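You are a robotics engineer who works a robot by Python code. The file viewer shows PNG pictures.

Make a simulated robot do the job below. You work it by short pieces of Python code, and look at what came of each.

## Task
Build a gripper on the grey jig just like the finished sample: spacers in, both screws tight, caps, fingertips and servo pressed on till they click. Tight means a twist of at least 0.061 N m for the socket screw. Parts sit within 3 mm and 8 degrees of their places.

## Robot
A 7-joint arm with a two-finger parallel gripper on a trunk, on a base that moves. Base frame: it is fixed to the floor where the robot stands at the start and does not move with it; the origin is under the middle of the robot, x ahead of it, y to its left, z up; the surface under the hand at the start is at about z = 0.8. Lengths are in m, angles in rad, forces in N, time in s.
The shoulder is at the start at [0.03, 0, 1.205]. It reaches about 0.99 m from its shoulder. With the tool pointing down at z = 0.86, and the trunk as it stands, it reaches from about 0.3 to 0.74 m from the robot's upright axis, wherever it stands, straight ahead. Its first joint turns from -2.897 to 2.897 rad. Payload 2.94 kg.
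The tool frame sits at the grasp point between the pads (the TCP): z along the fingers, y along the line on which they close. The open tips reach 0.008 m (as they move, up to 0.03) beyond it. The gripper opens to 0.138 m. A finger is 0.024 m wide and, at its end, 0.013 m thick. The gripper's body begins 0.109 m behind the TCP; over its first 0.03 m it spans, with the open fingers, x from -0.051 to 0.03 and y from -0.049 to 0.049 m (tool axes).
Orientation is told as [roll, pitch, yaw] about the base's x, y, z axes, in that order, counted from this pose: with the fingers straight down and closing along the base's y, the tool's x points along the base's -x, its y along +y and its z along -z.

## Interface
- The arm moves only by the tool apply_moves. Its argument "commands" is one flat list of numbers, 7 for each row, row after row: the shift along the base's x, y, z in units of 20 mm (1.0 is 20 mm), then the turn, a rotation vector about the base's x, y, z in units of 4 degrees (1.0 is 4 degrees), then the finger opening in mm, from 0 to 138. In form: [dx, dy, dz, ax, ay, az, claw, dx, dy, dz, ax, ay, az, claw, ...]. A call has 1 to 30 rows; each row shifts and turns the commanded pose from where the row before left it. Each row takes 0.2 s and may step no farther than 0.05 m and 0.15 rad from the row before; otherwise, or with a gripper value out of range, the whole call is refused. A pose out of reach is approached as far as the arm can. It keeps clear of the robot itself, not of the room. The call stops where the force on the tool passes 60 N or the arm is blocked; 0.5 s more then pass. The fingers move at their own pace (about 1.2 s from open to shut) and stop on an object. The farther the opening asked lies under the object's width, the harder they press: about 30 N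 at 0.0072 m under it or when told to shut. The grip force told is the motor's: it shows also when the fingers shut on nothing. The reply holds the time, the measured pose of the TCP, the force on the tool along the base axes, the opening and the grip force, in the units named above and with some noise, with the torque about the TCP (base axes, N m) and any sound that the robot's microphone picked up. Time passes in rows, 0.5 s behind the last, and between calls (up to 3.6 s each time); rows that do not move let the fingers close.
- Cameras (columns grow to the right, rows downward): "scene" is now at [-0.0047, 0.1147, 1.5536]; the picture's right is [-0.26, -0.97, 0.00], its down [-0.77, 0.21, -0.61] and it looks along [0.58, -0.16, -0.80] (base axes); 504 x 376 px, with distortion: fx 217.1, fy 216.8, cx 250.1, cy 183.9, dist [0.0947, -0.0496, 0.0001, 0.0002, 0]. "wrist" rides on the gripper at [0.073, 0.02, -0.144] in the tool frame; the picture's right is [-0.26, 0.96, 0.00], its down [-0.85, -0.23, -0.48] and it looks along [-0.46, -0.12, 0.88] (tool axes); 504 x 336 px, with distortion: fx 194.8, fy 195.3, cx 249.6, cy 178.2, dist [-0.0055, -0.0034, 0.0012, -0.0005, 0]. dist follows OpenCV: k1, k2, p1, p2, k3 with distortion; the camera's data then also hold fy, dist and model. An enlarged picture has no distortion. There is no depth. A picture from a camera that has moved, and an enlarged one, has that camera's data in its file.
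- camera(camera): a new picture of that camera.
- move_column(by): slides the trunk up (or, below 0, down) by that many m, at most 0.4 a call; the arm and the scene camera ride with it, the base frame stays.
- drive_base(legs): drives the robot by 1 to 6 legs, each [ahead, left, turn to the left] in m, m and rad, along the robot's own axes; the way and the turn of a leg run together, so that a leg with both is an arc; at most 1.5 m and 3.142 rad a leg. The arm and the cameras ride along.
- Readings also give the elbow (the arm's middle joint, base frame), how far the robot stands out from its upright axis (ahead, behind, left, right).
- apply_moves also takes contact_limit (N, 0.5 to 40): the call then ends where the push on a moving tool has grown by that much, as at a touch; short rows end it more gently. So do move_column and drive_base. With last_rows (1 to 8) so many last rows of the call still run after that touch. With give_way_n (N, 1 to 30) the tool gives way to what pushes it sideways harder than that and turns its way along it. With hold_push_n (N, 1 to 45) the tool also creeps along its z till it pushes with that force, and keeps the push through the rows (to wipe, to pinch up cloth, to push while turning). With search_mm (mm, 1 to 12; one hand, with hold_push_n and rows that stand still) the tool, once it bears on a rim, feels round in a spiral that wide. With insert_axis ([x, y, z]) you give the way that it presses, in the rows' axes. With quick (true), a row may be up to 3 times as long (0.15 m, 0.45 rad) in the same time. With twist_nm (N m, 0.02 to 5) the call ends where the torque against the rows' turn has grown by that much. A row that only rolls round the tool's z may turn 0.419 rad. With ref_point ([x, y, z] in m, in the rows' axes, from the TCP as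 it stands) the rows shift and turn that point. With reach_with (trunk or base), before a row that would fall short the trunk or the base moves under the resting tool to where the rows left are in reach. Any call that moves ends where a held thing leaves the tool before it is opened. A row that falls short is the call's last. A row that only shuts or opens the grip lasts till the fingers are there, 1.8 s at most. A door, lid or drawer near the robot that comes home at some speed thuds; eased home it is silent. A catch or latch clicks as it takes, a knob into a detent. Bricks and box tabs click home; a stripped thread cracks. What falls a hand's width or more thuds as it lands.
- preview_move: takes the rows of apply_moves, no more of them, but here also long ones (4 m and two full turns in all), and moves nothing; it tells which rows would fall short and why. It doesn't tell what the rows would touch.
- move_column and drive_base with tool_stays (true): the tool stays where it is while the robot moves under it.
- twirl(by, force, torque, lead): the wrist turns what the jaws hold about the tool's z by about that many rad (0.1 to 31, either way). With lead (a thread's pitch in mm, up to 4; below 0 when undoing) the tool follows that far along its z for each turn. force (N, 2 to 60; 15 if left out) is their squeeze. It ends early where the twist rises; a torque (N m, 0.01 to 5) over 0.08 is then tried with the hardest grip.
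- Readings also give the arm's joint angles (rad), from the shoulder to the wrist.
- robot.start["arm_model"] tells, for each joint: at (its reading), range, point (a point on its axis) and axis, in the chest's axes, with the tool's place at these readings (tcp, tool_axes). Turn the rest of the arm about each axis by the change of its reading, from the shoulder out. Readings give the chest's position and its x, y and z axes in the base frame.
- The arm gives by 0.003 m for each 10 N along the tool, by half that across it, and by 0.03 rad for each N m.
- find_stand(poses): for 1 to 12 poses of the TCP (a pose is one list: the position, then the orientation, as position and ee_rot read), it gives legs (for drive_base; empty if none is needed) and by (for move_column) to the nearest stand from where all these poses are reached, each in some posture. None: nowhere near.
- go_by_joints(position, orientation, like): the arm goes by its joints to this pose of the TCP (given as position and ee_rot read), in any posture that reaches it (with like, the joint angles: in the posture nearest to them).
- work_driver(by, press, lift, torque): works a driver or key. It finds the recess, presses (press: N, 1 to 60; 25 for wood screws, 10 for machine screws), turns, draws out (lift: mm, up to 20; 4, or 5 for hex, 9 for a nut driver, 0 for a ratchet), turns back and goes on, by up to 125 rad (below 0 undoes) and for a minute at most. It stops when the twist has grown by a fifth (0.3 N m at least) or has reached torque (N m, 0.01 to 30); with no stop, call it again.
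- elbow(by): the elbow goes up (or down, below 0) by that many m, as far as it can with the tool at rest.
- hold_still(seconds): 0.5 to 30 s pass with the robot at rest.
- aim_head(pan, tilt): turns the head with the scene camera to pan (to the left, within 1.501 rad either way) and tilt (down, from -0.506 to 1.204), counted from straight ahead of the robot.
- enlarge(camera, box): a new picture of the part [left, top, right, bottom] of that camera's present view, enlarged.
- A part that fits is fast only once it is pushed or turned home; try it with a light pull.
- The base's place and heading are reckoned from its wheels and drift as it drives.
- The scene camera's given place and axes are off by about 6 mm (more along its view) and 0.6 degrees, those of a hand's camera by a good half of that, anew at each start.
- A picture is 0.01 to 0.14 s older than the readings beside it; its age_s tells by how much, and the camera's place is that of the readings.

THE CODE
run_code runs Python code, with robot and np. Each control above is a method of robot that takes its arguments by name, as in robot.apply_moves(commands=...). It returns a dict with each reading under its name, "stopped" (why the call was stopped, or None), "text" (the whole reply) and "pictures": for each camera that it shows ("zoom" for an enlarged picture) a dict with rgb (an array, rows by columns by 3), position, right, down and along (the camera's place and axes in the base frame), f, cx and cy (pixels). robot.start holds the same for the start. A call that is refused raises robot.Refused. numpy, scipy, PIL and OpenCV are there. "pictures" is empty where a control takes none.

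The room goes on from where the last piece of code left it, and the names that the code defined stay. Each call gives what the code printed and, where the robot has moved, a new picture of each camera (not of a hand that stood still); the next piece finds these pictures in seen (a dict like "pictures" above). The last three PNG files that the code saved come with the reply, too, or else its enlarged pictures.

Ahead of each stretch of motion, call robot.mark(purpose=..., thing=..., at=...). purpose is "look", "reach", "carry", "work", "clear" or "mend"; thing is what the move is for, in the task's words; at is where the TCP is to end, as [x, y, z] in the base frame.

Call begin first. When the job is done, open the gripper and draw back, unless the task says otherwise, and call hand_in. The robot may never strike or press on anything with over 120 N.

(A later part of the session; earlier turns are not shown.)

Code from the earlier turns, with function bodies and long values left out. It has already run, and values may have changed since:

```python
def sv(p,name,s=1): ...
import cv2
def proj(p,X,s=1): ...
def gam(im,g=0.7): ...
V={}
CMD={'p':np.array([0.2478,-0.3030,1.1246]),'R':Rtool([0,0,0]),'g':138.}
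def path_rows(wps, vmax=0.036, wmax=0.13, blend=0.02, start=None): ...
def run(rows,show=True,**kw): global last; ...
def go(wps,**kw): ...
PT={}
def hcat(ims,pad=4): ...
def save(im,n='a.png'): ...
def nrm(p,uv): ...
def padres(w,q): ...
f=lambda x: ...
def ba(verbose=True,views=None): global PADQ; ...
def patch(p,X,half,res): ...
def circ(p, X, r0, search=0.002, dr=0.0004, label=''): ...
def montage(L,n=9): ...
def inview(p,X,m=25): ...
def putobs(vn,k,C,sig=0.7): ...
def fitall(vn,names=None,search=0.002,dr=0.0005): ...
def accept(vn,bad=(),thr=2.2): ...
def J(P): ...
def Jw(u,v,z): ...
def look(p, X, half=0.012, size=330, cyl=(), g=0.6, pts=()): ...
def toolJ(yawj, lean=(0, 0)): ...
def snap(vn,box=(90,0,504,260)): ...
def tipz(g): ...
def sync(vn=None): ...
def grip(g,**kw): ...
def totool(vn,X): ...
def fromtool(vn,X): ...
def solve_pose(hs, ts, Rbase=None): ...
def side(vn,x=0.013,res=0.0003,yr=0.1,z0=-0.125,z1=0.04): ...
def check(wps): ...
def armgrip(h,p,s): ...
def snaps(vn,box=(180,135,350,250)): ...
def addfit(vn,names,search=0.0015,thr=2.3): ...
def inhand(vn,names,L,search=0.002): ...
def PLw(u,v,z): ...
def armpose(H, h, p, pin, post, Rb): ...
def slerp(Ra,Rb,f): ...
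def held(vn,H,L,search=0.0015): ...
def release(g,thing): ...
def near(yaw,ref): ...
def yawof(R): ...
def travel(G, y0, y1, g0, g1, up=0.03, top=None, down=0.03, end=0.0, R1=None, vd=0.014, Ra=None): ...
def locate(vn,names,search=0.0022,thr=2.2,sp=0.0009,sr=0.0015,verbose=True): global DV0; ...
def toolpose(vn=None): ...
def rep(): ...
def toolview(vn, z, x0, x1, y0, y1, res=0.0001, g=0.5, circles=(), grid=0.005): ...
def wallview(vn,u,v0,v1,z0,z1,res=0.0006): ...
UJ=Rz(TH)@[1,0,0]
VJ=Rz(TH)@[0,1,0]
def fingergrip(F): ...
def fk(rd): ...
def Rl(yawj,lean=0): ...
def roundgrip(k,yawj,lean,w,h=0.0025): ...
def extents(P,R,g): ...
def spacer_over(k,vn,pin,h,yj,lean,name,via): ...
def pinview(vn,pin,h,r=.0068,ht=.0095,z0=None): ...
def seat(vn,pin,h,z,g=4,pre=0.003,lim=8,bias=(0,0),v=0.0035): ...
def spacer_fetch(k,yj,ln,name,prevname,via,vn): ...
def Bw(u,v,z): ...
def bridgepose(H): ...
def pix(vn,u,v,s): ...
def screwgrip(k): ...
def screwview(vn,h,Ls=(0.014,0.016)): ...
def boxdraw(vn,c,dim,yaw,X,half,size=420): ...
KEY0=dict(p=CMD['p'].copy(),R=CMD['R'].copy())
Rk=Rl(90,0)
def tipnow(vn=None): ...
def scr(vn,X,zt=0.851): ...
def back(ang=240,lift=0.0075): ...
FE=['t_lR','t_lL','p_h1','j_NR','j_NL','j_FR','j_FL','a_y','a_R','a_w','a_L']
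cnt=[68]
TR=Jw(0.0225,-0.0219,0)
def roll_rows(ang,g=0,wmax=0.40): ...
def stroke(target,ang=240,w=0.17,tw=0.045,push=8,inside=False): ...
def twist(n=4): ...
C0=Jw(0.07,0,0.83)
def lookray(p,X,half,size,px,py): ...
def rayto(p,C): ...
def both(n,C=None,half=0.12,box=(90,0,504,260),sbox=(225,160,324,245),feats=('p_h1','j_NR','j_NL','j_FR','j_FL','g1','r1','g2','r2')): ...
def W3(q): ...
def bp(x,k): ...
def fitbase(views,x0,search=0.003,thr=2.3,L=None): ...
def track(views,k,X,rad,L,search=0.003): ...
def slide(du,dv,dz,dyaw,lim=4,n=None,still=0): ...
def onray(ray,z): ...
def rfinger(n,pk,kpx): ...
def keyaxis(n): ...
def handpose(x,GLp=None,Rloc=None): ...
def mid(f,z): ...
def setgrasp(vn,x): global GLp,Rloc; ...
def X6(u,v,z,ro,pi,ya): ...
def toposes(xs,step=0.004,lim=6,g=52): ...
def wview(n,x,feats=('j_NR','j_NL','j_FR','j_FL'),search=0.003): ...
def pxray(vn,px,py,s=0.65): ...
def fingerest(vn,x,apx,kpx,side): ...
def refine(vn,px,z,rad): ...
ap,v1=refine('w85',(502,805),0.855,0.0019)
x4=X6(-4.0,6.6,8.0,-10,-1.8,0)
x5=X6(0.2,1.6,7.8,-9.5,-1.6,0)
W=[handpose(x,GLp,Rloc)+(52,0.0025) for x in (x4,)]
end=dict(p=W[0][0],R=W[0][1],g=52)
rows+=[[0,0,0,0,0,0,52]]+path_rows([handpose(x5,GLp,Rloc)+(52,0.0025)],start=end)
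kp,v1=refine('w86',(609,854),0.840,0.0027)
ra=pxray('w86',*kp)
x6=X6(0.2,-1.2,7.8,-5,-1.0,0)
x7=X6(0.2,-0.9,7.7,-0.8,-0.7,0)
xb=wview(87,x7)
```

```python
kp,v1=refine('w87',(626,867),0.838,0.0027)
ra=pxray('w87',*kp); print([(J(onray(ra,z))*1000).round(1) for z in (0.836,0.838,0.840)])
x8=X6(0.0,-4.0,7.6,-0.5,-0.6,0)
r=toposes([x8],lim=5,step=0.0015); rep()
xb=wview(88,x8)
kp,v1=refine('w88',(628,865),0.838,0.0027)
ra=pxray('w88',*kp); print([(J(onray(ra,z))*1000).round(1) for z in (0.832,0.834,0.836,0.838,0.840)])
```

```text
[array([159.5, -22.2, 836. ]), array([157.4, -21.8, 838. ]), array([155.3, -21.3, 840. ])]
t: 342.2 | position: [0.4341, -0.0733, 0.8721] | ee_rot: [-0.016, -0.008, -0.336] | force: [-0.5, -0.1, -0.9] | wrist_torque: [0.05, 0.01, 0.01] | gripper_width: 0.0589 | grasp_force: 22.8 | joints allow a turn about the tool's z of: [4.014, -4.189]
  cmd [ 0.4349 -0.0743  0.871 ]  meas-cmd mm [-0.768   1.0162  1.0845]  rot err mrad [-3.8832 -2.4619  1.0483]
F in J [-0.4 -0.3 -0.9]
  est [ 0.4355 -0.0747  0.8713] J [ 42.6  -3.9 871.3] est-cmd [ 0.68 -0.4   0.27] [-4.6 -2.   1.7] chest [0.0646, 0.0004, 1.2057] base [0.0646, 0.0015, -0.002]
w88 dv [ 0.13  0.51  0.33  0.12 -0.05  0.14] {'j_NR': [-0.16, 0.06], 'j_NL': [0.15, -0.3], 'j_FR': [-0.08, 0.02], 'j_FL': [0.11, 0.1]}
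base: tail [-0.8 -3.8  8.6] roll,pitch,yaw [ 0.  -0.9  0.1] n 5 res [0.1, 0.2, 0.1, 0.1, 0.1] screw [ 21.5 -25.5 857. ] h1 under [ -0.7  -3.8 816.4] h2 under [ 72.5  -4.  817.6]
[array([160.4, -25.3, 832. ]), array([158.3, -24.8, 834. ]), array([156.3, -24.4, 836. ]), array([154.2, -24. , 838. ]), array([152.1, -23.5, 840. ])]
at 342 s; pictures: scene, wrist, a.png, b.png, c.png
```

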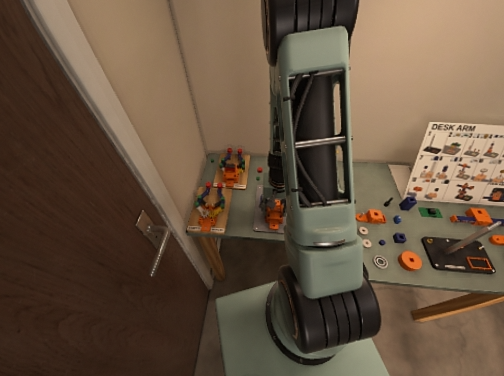

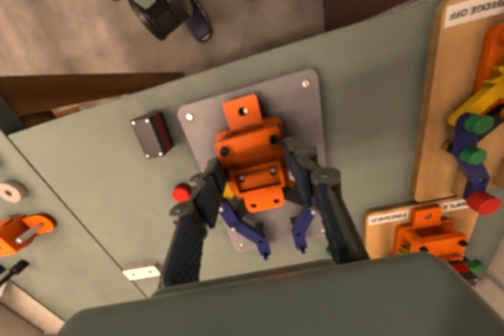

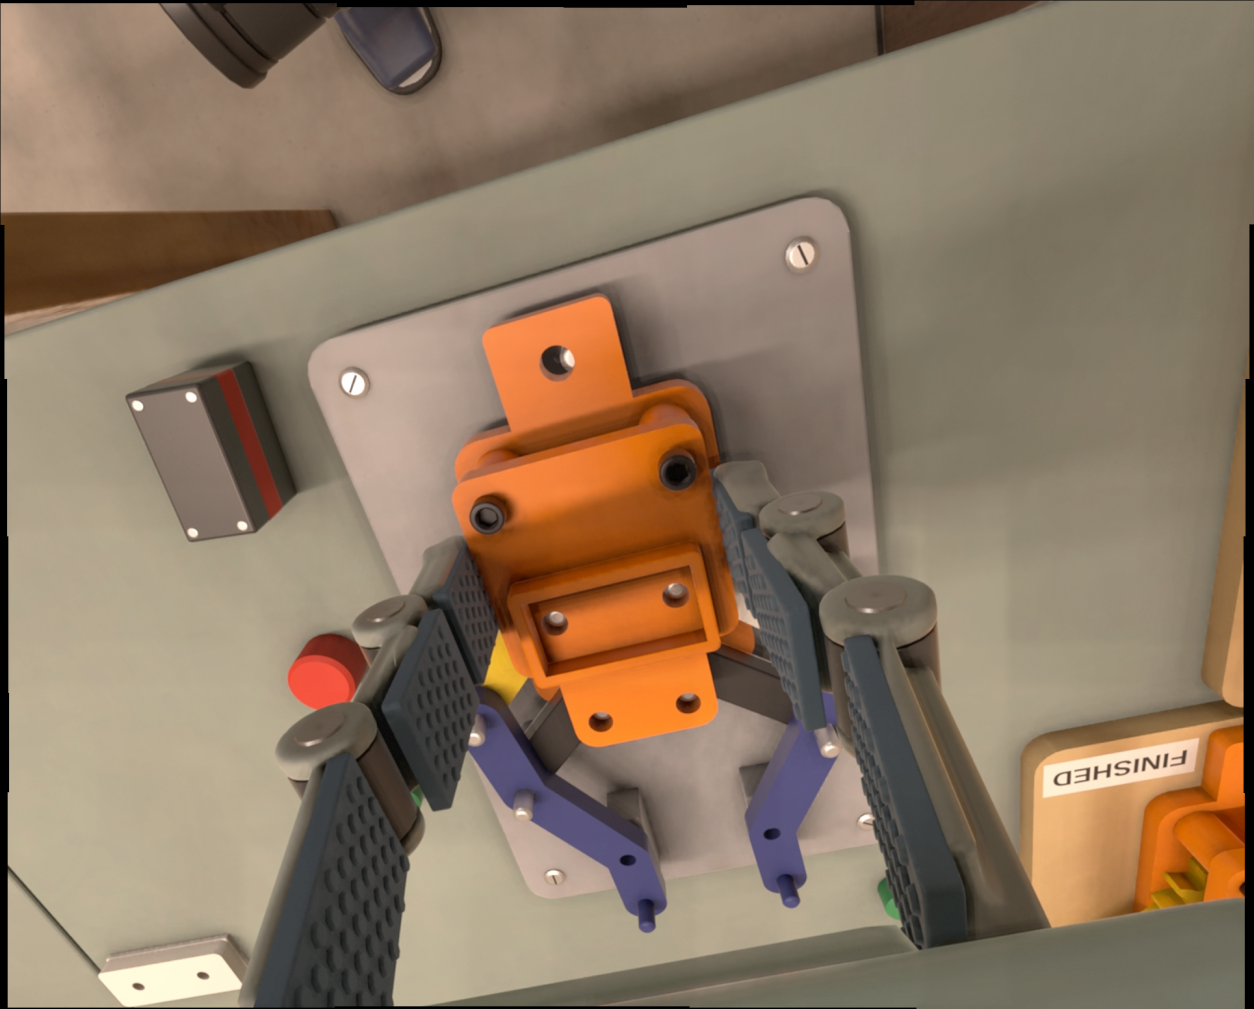

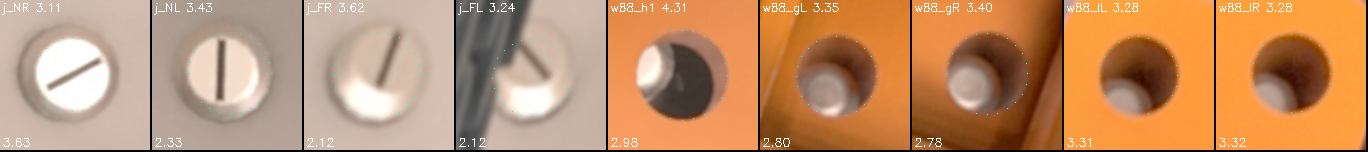

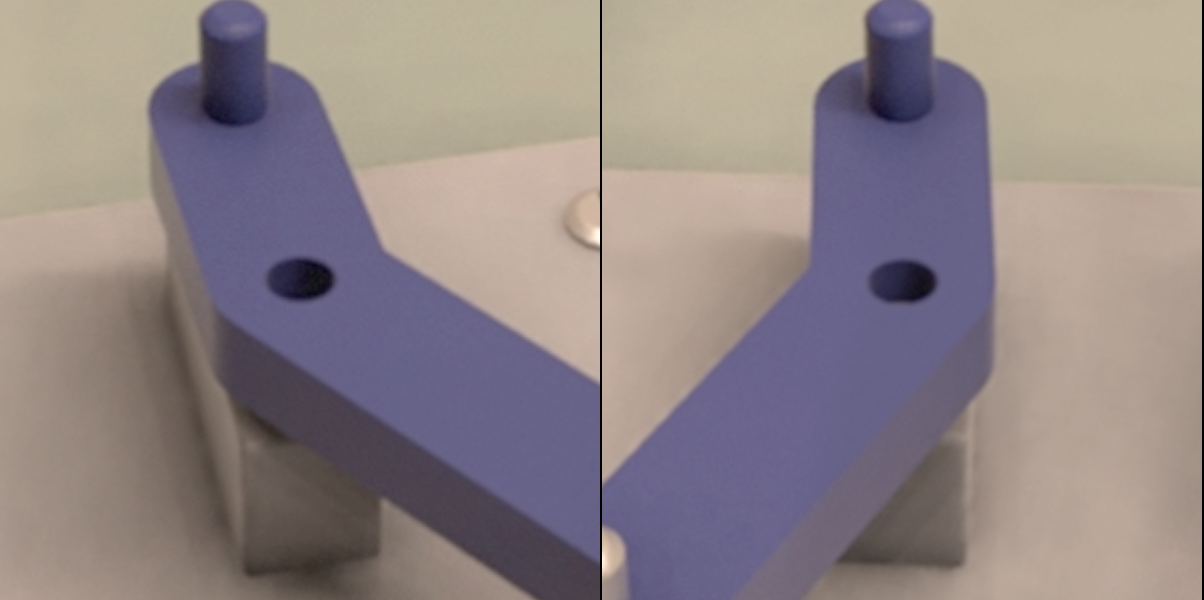

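```python
x9=X6(0.4,0.0,7.2,-0.4,-0.1,0); x10=X6(0.4,0.0,-2.0,-0.3,0.1,0)
W=[handpose(x9,GLp,Rloc)+(52,0.002)]
rows=path_rows(W); end=dict(p=W[0][0],R=W[0][1],g=52)
rows+=path_rows([handpose(x10,GLp,Rloc)+(52,0.002)],start=end)
r=run(rows,contact_limit=7); rep()
xb=wview(89,X6(0,0,0,0,0,0),search=0.004)
```

```text
t: 345.2 | position: [0.4371, -0.0698, 0.863] | ee_rot: [-0.009, 0.01, -0.335] | force: [-0.1, -0.3, 0.4] | wrist_torque: [-0.03, 0.04, -0.02] | gripper_width: 0.0589 | grasp_force: 23.1 | joints allow a turn about the tool's z of: [4.014, -4.189] | stopped in row 11: the force on the tool changed by as much as was asked; the commanded pose now lies on the row's line, as far along as the tool got
  cmd [ 0.4371 -0.0698  0.863 ]  meas-cmd mm [0. 0. 0.]  rot err mrad [1.2659 1.8894 2.0396]
  est [ 0.4375 -0.0702  0.8633] J [ 42.9   1.1 863.3] est-cmd [ 0.41 -0.37  0.3 ] [1.4 1.5 2.7] chest [0.0646, 0.0005, 1.2057] base [0.0646, 0.0015, -0.002]
w89 dv [-0.22 -0.5   0.04 -0.14  0.3  -1.27] {'j_NR': [-0.01, 0.01], 'j_NL': [0.38, -0.17], 'j_FR': [-0.06, 0.09], 'j_FL': [-0.54, 0.02]}
base: tail [ 0.2 -0.2 -0.5] roll,pitch,yaw [ 0.2 -0.2  0.3] n 5 res [0.0, 0.0, 0.1, 0.1, 0.0] screw [ 22.9 -22.  847.5] h1 under [  0.2  -0.2 807.3] h2 under [ 73.4  -0.2 807.6]
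at 345 s; pictures: scene, wrist, a.png, b.png, c.png
```

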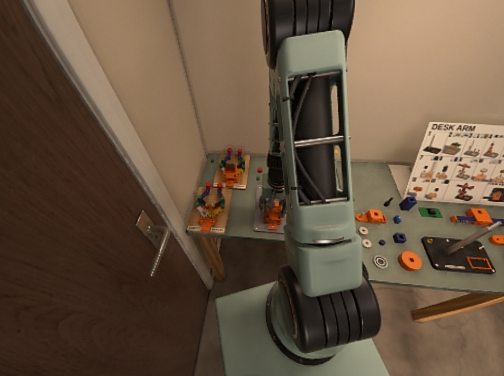

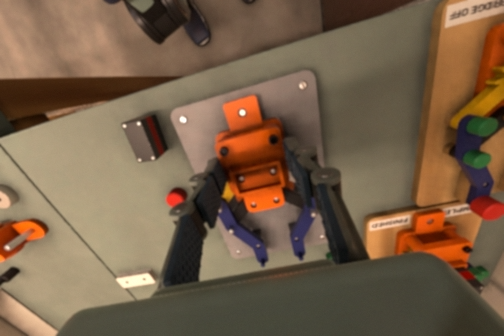

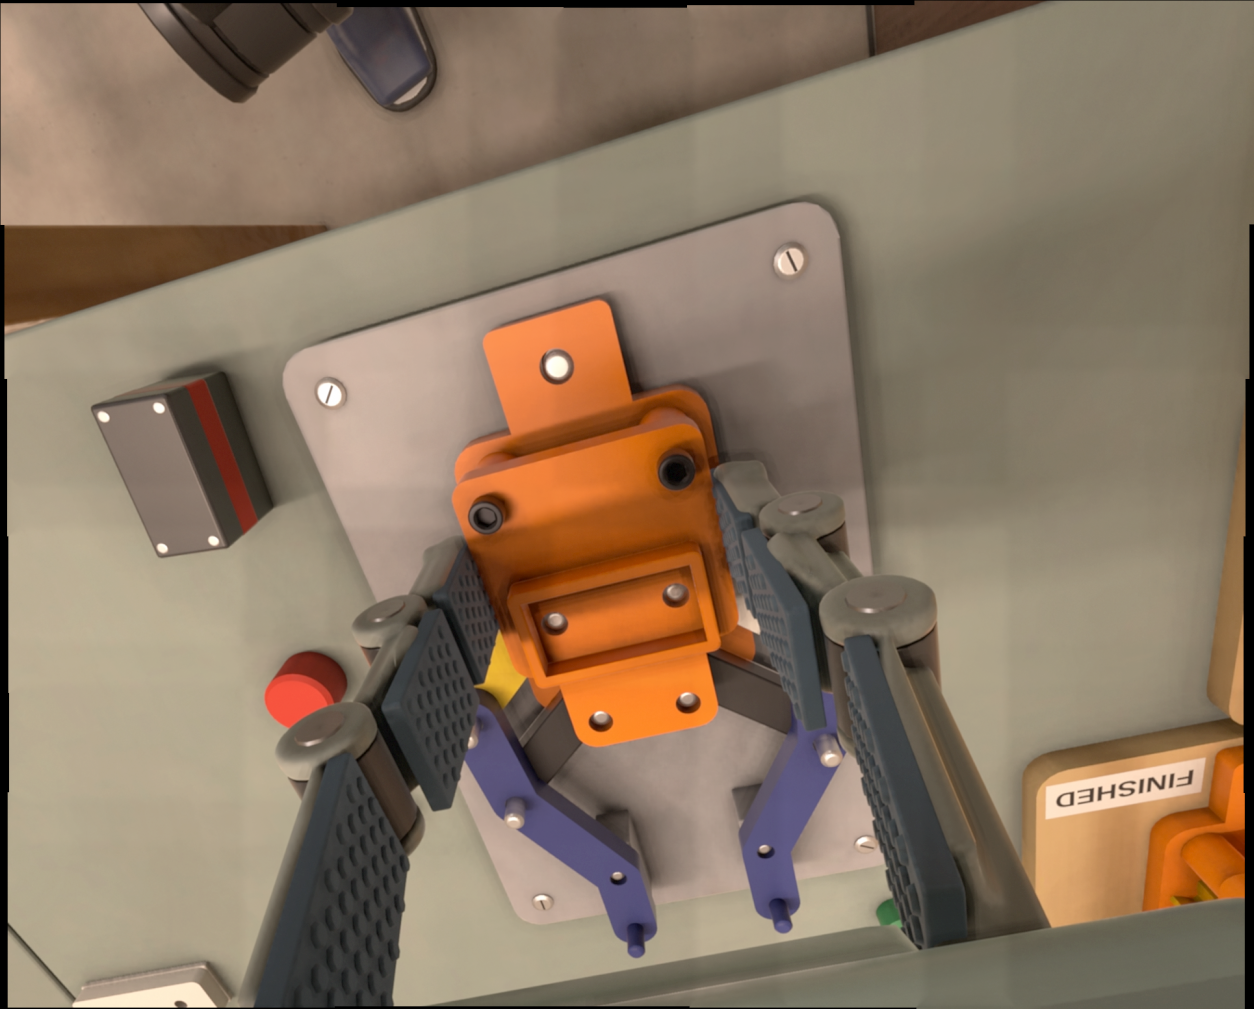

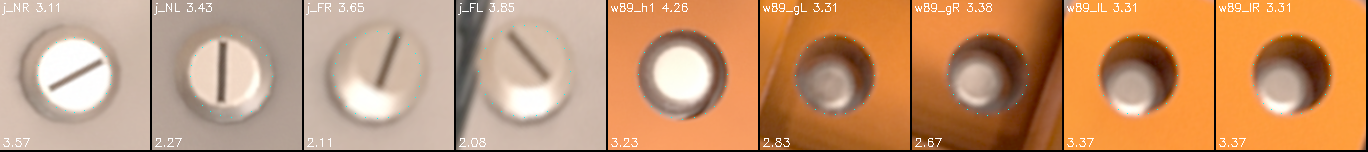

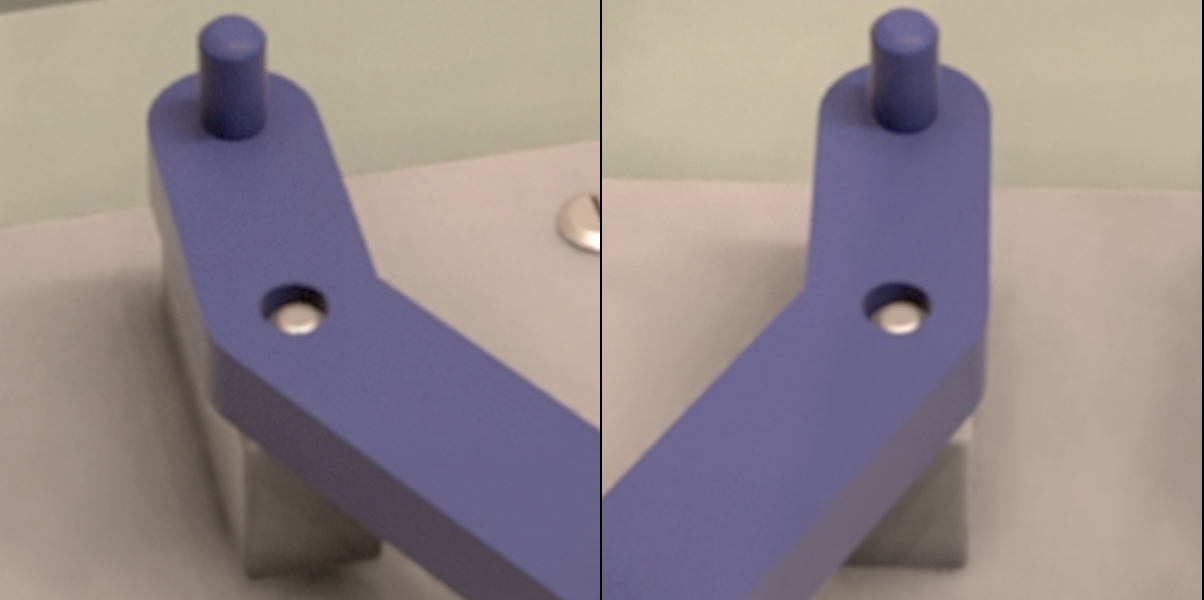

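```python
def topview(vn,X,half=0.006,size=500,g=0.35):
    gg=np.linspace(half,-half,size); A,B=np.meshgrid(gg,gg)  # up=+u, left=+v
    uv=proj(V[vn],X+B[...,None]*UJ+A[...,None]*VJ).astype(np.float32); return gam(cv2.remap(V[vn]['rgb'],uv[...,0],uv[...,1],cv2.INTER_CUBIC),g)
def hexangle(vn,X,L=None):
    C,r_,s_,vis=circ(V[vn],X,0.0035,0.0012,0.0004,'h')
    best=[]; g=V[vn]['rgb'].astype(np.float32).mean(2)
    for du in np.arange(-0.0006,0.00061,0.0001):
      for dv in np.arange(-0.0006,0.00061,0.0001):
        for ap in (0.0015,0.0016,0.0017,0.0018):
          a=np.radians(np.arange(0,60,2.))[:,None,None]+np.radians(60*np.arange(6))[None,:,None]; t=np.linspace(-0.4,0.4,7)[None,None,:]*ap
          val=0
          for sg in (1,-1):
            rr=ap+sg*0.00018; u=du+rr*np.cos(a)-t*np.sin(a); v=dv+rr*np.sin(a)+t*np.cos(a)
            uv=proj(V[vn],X+u[...,None]*UJ+v[...,None]*VJ).astype(np.float32).reshape(30,-1,2); val=val+sg*cv2.remap(g,uv[...,0],uv[...,1],cv2.INTER_LINEAR).mean(1)
          i=val.argmax(); best.append((val[i],2*i,du,dv,ap,val[i]-val.min()))
    best.sort(reverse=True); b=best[0]; print(vn,'flat normal at',b[1],'deg (J), centre',(J(X)[:2]*1000+[b[2]*1000,b[3]*1000]).round(2),'apothem',b[4],'contrast',round(float(b[0]),1),round(float(b[5]),1)); return b
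XR=Jw(0.0229,-0.022,0.848); XL=Jw(0.0229,0.022,0.851)
bR=hexangle('w89',XR); bL=hexangle('w89',XL)
save(hcat([topview('w89',XL),topview('w89',XR)],2),'a.png')
```

```text
w89 flat normal at 10 deg (J), centre [ 22.3 -22.6] apothem 0.0018 contrast 10.2 1.9
w89 flat normal at 34 deg (J), centre [22.9 22.1] apothem 0.0018 contrast 4.7 1.5
at 345 s; pictures: a.png
```

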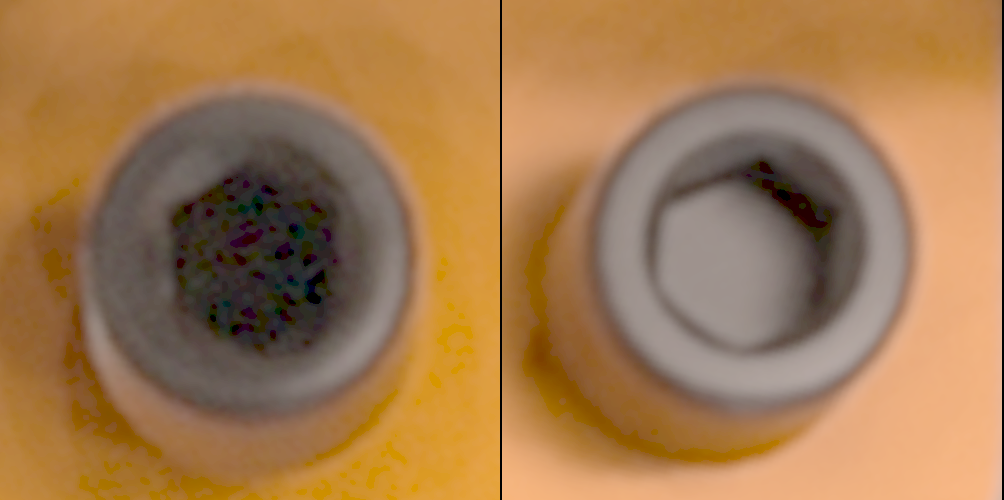

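```python
print(proj(robot.camera(camera='scene')['pictures']['scene'],PT['key_h']))
Hk=np.r_[PT['key_h'][:2],0.899]
ims=[]
for vn in ('w81','w87'):
    if inview(V[vn],Hk,5): ims.append(look(V[vn],Hk,0.05,500,g=0.6))
print(len(ims))
a=robot.camera(camera='scene')['pictures']['scene']; sv(a,'a.png',2)
```

```text
[324.5452 160.7813]
0
at 345 s; pictures: a.png
```

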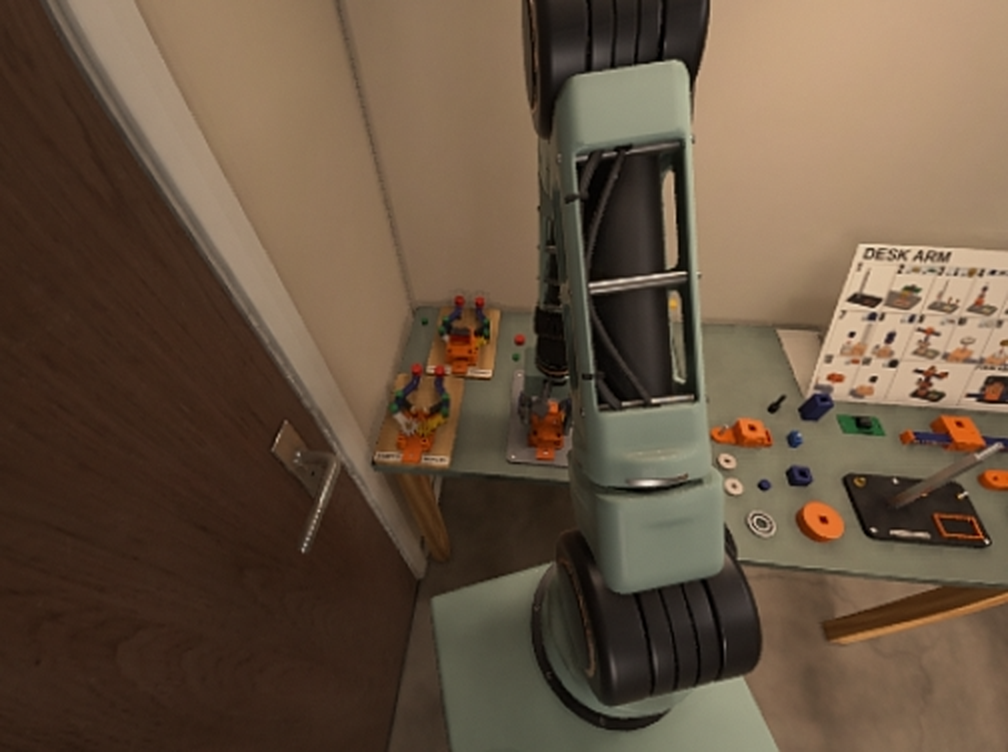

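```python
sync('w89')
release(68,'bridge')
G=KEY0['p'].copy(); Hv=G+[0,0,0.028]
p0=CMD['p'].copy(); Ra=CMD['R'].copy()
def mid(f,z): q=p0+f*(Hv-p0); q[2]=z; return q
W=[(p0+[0,0,0.026],Ra,68,0.014),(mid(0.12,0.92),slerp(Ra,Rk,0.15),62),(mid(0.5,0.955),slerp(Ra,Rk,0.75),38),(mid(0.75,0.958),Rk,27),(mid(0.96,0.951),Rk,26,0.03),(Hv,Rk,26,0.012)]
check(W)
robot.mark(purpose='reach',thing='hex key',at=list(G))
r=go(W); rep()
snap('w90'); L=locate('w90',['j_FR','j_NR','j_FL','g1','r1','g3','g2','r2'])
z=totool('w90',np.r_[PT['key_h'][:2],0.907])[2]; print(z, totool('w90',PT['key_h'])*1000)
save(toolview('w90',z,-0.04,0.04,-0.025,0.025),'a.png')
snaps('s90',(225,160,324,245)); save(look(V['s90'],C0,0.12,1000,g=0.6),'b.png')
xb=fitbase(['s90','w89'],X6(0,0,0,0,0,0),search=0.002)
```

```text
20 rows: every row is in reach
t: 350.1 | position: [0.6283, -0.3833, 0.9441] | ee_rot: [0.003, -0.004, 1.223] | force: [0.0, -0.6, 0.2] | wrist_torque: [-0.01, 0.02, -0.02] | gripper_width: 0.0259 | grasp_force: 0.0 | joints allow a turn about the tool's z of: [5.236, -1.396]
  cmd [ 0.6274 -0.3842  0.9431]  meas-cmd mm [0.9099 0.9069 0.9697]  rot err mrad [ 4.7802  1.4661 -3.7903]
  est [ 0.6273 -0.3844  0.943 ] J [ 327.5 -230.8  943. ] est-cmd [-0.12 -0.21 -0.15] [ 4.4  0.9 -5.3] chest [0.0645, 0.0005, 1.2057] base [0.0646, 0.0015, -0.002]
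w90 dv [ 0.31  0.26  0.52  1.12 -0.28  0.26] {'j_FR': [-0.18, 0.22], 'g1': [0.31, -0.17], 'r1': [-0.02, -0.15], 'g3': [-0.04, 0.34]}
0.03649783831495011 [  0.6666  -0.3349 108.1649]
base: tail [ 0.1 -0.1 -0.1] roll,pitch,yaw [-0.3  0.3  0.1] n 10 res [0.9, 0.2, 0.3, 0.2, 0.2, 0.1, 0.2, 0.3, 0.1, 0.2] screw [ 23.  -21.7 847.9] h1 under [  0.1  -0.1 807.7] h2 under [ 73.3  -0.4 807.3]
at 350 s; pictures: scene, wrist, a.png, b.png
```

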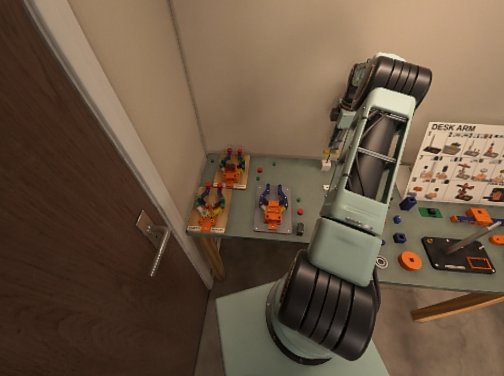

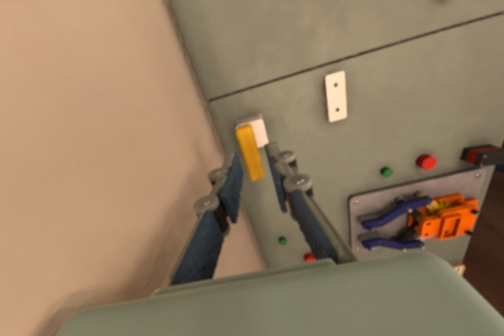

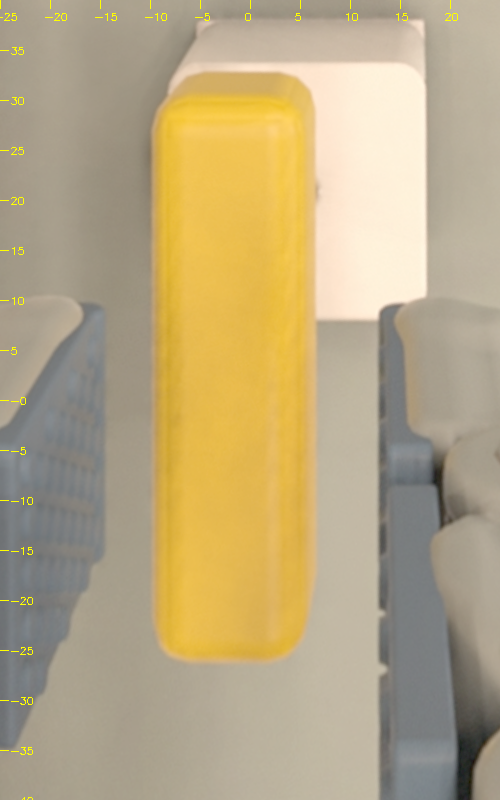

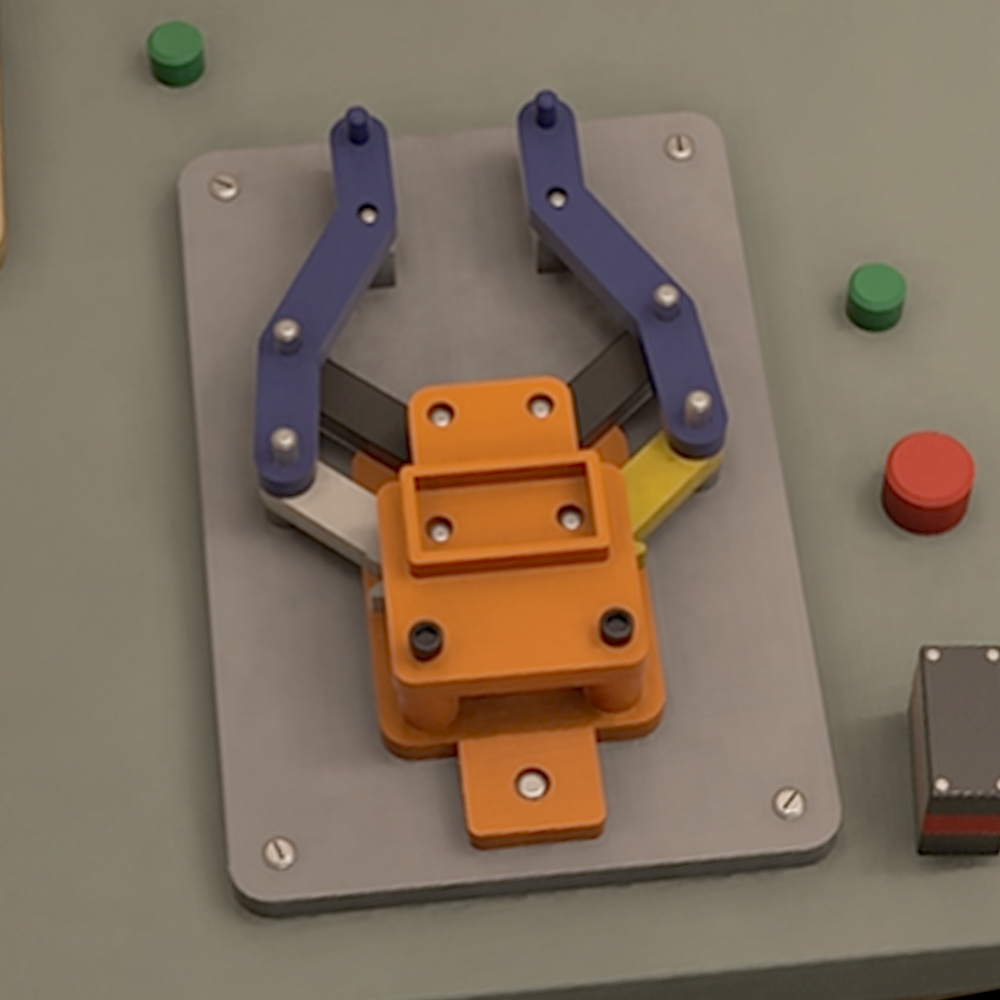

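```python
sync('w90')
G=np.r_[PT['key_h'][:2],0.9152]
r=go([(G,Rk,26,0.010)]); rep()
r=grip(0); rep()
tipT=np.array([0,0,0.1105]); R114=Rl(114,0)
H=Jw(0.0228,-0.022,0.848+0.008)-R114@tipT
p0=CMD['p'].copy()
def mid(f,z): q=p0+f*(H-p0); q[2]=z; return q
W=[(p0+[0,0,0.044],Rk,0,0.014),(mid(0.07,0.982),Rk,0,0.026),(mid(0.25,0.992),Rk,0),(mid(0.6,0.995),slerp(Rk,R114,0.6),0),(mid(0.94,0.984),R114,0),(H,R114,0,0.010)]
assert abs(r['gripper_width']-0.0159)<0.001
robot.mark(purpose='carry',thing='hex key',at=list(H))
r=go(W); rep()
snap('w91',(130,60,380,230)); L=locate('w91',FE); snaps('s91',(240,160,324,235)); cnt[0]=91
X=tipnow('w91'); print(J(X)*1000); save(scr('s91',X,0.848),'a.png'); o=keyaxis(91)
```

```text
t: 351.3 | position: [0.6284, -0.3841, 0.9164] | ee_rot: [0.001, 0.004, 1.233] | force: [-0.2, -1.1, -0.8] | wrist_torque: [0.01, 0.01, 0.01] | gripper_width: 0.0259 | grasp_force: 0.0 | joints allow a turn about the tool's z of: [5.236, -1.396]
  cmd [ 0.6274 -0.3841  0.9152]  meas-cmd mm [ 1.0137 -0.0168  1.2   ]  rot err mrad [-3.4355  2.2798  6.2017]
  est [ 0.6272 -0.3836  0.9152] J [ 327.2 -230.   915.2] est-cmd [-0.17  0.48  0.01] [-4.6  3.4  3.4] chest [0.0646, 0.0004, 1.2057] base [0.0646, 0.0015, -0.002]
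t: 352.1 | position: [0.6284, -0.3842, 0.9164] | ee_rot: [0.001, 0.004, 1.233] | force: [-0.1, 0.9, -0.4] | mean force: [0.09, 0.08, 0.24] | wrist_torque: [-0.01, 0.0, 0.01] | gripper_width: 0.0162 | grasp_force: 29.2 | joints allow a turn about the tool's z of: [5.236, -1.396]
  cmd [ 0.6274 -0.3841  0.9152]  meas-cmd mm [ 1.0137 -0.1168  1.2   ]  rot err mrad [-3.4355  2.2798  6.2017]
  est [ 0.6274 -0.3837  0.9152] J [ 327.5 -230.1  915.2] est-cmd [0.06 0.34 0.01] [-5.2  2.5  3.4] chest [0.0646, 0.0005, 1.2057] base [0.0646, 0.0015, -0.002]
t: 356.0 | position: [0.4112, -0.0839, 0.9664] | ee_rot: [0.001, 0.002, 1.649] | force: [0.5, 0.1, -0.6] | wrist_torque: [0.02, 0.0, 0.01] | gripper_width: 0.0162 | grasp_force: 29.7 | joints allow a turn about the tool's z of: [5.934, -2.094]
  cmd [ 0.4108 -0.0851  0.9665]  meas-cmd mm [ 0.3966  1.2215 -0.1   ]  rot err mrad [-2.0706  0.8441  3.3237]
  est [ 0.4106 -0.0847  0.9658] J [ 22.5 -21.7 965.8] est-cmd [-0.18  0.38 -0.74] [-2.   1.   4.8] chest [0.0646, 0.0005, 1.2057] base [0.0645, 0.0015, -0.002]
w91 dv [ 0.46 -0.83  1.33  0.06 -1.27 -0.86] {'t_lR': [0.05, 0.53], 't_lL': [0.08, 0.34], 'j_NR': [-0.55, 0.42], 'j_FR': [-0.27, 0.58], 'a_y': [0.24, -0.73], 'a_R': [-0.16, -0.59], 'a_w': [0.34, 0.24], 'a_L': [-0.55, -0.38]}
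[ 23.077  -22.6308 856.5915]
[[ 60.     0.4    2.  ]
 [ 65.    -0.7    4.2 ]
 [ 70.    -0.8    4.6 ]
 [ 75.    -0.85   4.5 ]
 [ 80.    -0.85   4.1 ]
 [ 85.    -1.     3.6 ]
 [ 90.    -1.05   3.7 ]
 [ 95.    -1.1    3.8 ]
 [100.    -1.2    4.  ]
 [105.    -1.35   4.1 ]]
at 356 s; pictures: scene, wrist, a.png
```

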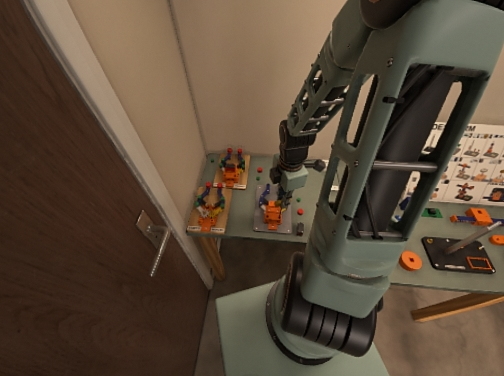

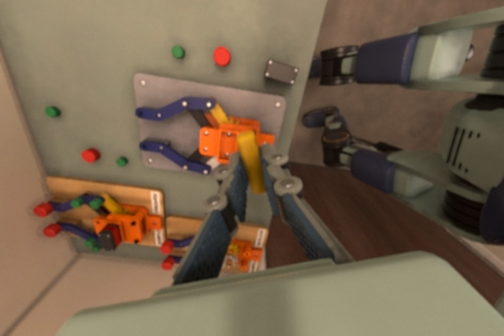

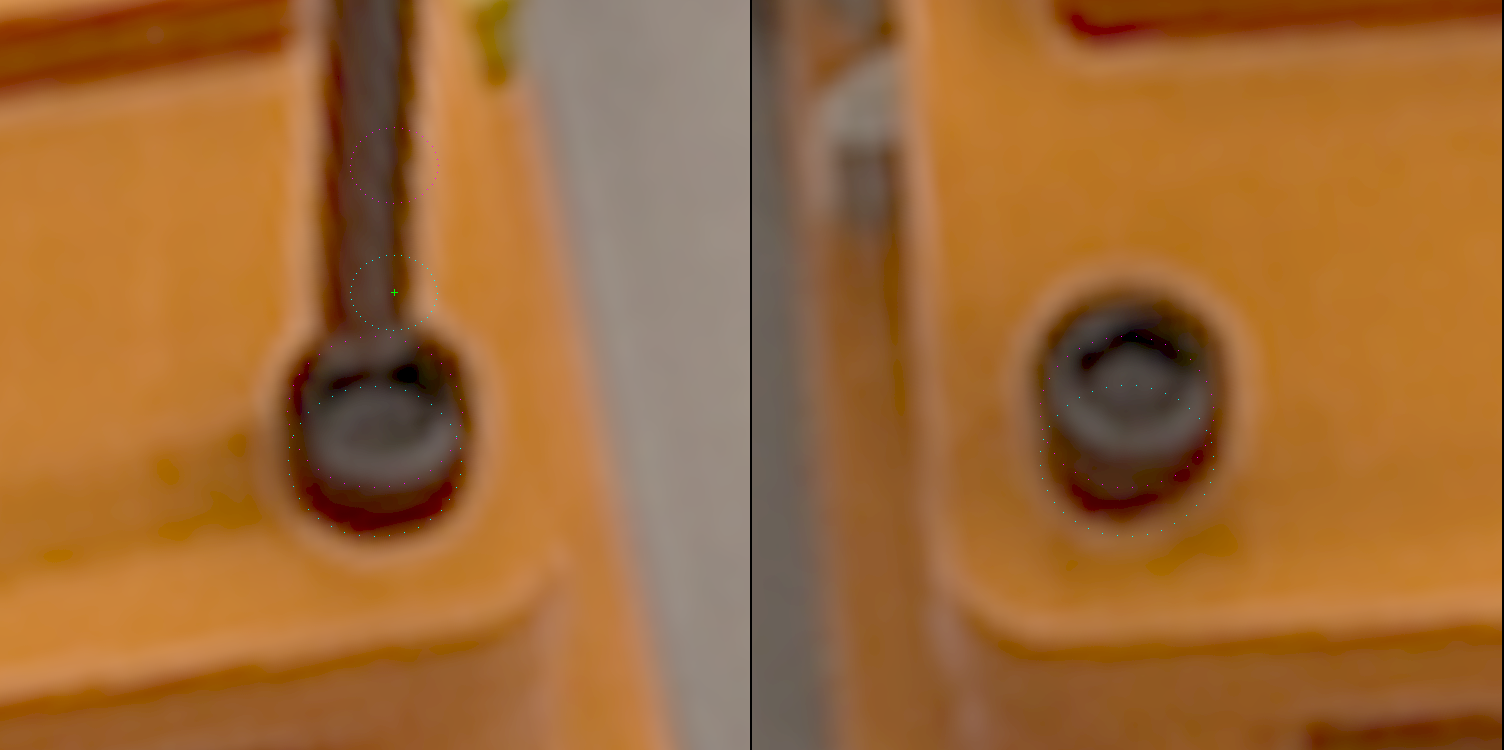

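```python
tipT=np.array([-0.0008,0,0.1105])
robot.mark(purpose='work',thing='right socket screw',at=list(CMD['p']-[0,0,0.0095]))
d=-0.00055*VJ+np.array([0,0,-0.005])
r=run([[*(d*0.6/0.02),0,0,0,0],[*(d*0.4/0.02),0,0,0,0]]+[[0,0,0,0,0,0,0]]*2,hold_push_n=6); print(J(tipnow())*1000)
if J(tipnow())[2]<0.8485:
    r,tn=stroke(TR,ang=250,w=0.17,tw=0.045,inside=True)
    if r['stopped'] and np.degrees(tn)>120:
        r,tn=stroke(TR,ang=55,w=0.04,tw=0.08,inside=True); print(r['text'])
save(np.zeros((8,8,3),np.uint8),'a.png')
```

```text
t: 357.0 | position: [0.4104, -0.0849, 0.9589] | ee_rot: [0.001, 0.002, 1.649] | force: [-0.2, -0.2, 3.9] | mean force: [-0.32, -0.19, 3.15] | wrist_torque: [-0.06, 0.03, 0.0] | gripper_width: 0.0162 | grasp_force: 30.1 | joints allow a turn about the tool's z of: [5.934, -2.094]
  cmd [ 0.4104 -0.0849  0.9589]  meas-cmd mm [0. 0. 0.]  rot err mrad [-2.0706  0.8441  3.3237]
[ 23.0001 -21.0972 846.8662]
stroke 361.8 stopped in row 21: the torque grew by the amount asked; the commanded pose is now the measured one [0.4119, -0.0846, 0.9577] [0.0, 0.01, -1.443] F [0.4, 0.0, -0.5] T [-0.02, -0.02, 0.0] turned deg 177 tip [ 24.72 -22.2  846.9 ] []
stroke 365.1 stopped in row 7: the torque grew by the amount asked; the commanded pose is now the measured one [0.412, -0.085, 0.9576] [-0.001, 0.015, -1.626] F [-0.4, 0.3, -0.3] T [0.02, -0.01, 0.04] turned deg 10 tip [ 23.95 -22.21 846.77] []
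t: 365.1
position: [0.412, -0.085, 0.9576]
ee_rot: [-0.001, 0.015, -1.626]
force: [-0.4, 0.3, -0.3]
wrist_torque: [0.02, -0.01, 0.04]
gripper_width: 0.0162
grasp_force: 30.0
joint angles: [-0.183, 0.386, -0.503, 2.368, 0.438, 0.476, 0.941]
elbow: [0.256, 0.0149, 1.529]
joints allow a turn about the tool's z of: [2.793, -5.411]
trunk travel left (down, up): [-0.426, 0.027]
robot x, y, heading: [0.0646, 0.0015, -0.002]
stands out: [0.402, 0.283, 0.283, 0.283]
chest position: [0.0645, 0.0005, 1.2056]
chest axes: [[1.0, -0.0005, 0.0], [0.0005, 1.0, 0.0], [0.0, 0.0, 1.0]]
head pan, tilt: [-0.264, 0.92]
stopped in row 7: the torque grew by the amount asked; the commanded pose is now the measured one
at 365 s; pictures: scene, wrist, a.png
```

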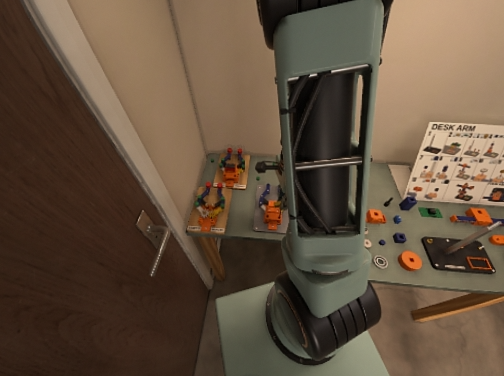

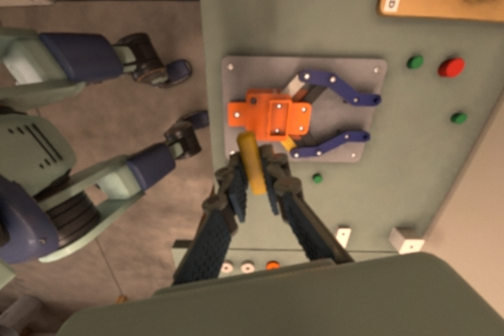

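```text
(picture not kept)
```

```python
def basecheck(n):
    vn='w%d'%n; snap(vn,(130,40,400,230)); locate(vn,['j_NR','j_NL','j_FR','j_FL','g1','g2','g3','r1','r2'],thr=1.9,verbose=False)
    x=fitbase([vn],X6(0,0,0,0,0,0),search=0.003); print('tip',(J(tipnow(vn))*1000).round(1)); return x
x0=basecheck(92)
robot.mark(purpose='clear',thing='hex key out of the right screw',at=list(CMD['p']+[0,0,0.006]))
rows=[[0,0,0,0,0,1.5/4,0],[0,0,0.0008/0.02,0,0,1.0/4,0],[0,0,0.002/0.02,0,0,0,0],[0,0,0.0022/0.02,0,0,0,0],[0,0,0.001/0.02,0,0,0,0]]
r=run(rows)
x1=basecheck(93)
save(hcat([look(V[v],Jw(0.03,0,0.83),0.05,700,g=0.6) for v in ('w92','w93')],2),'a.png')
```

```text
base: tail [0.1 0.2 0.5] roll,pitch,yaw [-1.   0.5 -0.2] n 5 res [0.0, 0.1, 0.1, 0.1, 0.0] screw [ 23.  -21.1 848.7] h1 under [  0.    0.1 808.3] h2 under [ 73.2  -0.6 807.7]
tip [ 23.5 -22.1 847. ]
t: 366.2 | position: [0.413, -0.085, 0.9632] | ee_rot: [0.003, 0.015, -1.581] | force: [1.9, 0.7, -2.5] | wrist_torque: [0.03, -0.15, 0.03] | gripper_width: 0.0162 | grasp_force: 29.6 | joints allow a turn about the tool's z of: [2.793, -5.411]
  cmd [ 0.412  -0.0865  0.9633]  meas-cmd mm [ 1.0188  1.4565 -0.0703]  rot err mrad [ 1.0538 -4.8822  0.613 ]
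base: tail [0.4 0.7 6.1] roll,pitch,yaw [-2.   3.2 -0.8] n 5 res [0.1, 0.0, 0.1, 0.1, 0.0] screw [ 24.6 -20.4 853.6] h1 under [ -0.1   0.4 813.9] h2 under [ 73.   -1.1 809.9]
tip [ 24.9 -21.4 852.3]
at 366 s; pictures: scene, wrist, a.png
```

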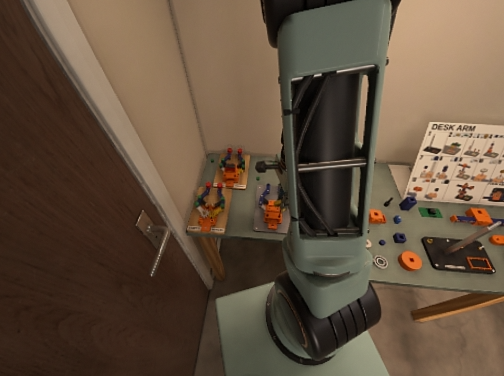

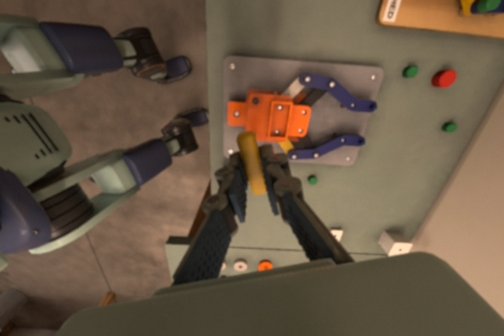

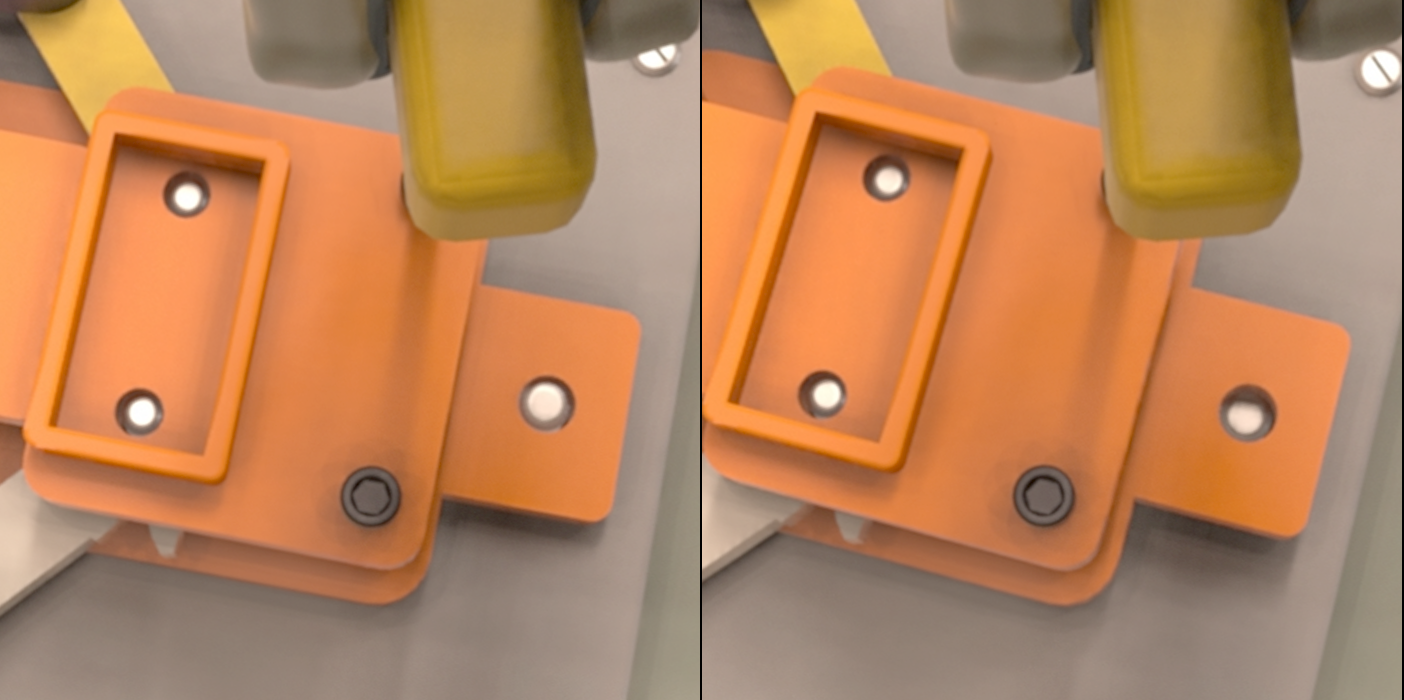

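```python
robot.mark(purpose='mend',thing='hex key stuck in the right screw',at=list(CMD['p']+[0.001,0.0004,-0.0015]))
d=np.array([0.001,0.0004,-0.0015])
rows=[[*(d*0.5/0.02),0,0,0.6/4,0]]*2+[[0,0,0,0,0,0.7/4,0]]*3+[[0,0,0,0,0,0,0]]*2
r=run(rows)
x1=basecheck(94)
save(hcat([look(V[v],Jw(0.03,0,0.83),0.05,700,g=0.6) for v in ('w92','w94')],2),'a.png')
```

```text
t: 367.6 | position: [0.4123, -0.0855, 0.9613] | ee_rot: [-0.002, 0.016, -1.529] | force: [-0.2, 1.0, -0.3] | mean force: [-0.13, 0.03, -0.39] | wrist_torque: [-0.01, 0.01, 0.01] | gripper_width: 0.0162 | grasp_force: 29.6 | joints allow a turn about the tool's z of: [2.793, -5.411]
  cmd [ 0.413  -0.0861  0.9618]  meas-cmd mm [-0.6812  0.5565 -0.4703]  rot err mrad [ 2.0975  0.2217 -4.9106]
base: tail [0.6 0.1 0.5] roll,pitch,yaw [-0.9  0.4 -0.2] n 5 res [0.0, 0.1, 0.1, 0.1, 0.0] screw [ 23.5 -21.2 848.7] h1 under [  0.6  -0.  808.3] h2 under [ 73.7  -0.6 807.8]
tip [ 24.4 -21.6 851.4]
at 368 s; pictures: scene, wrist, a.png
```

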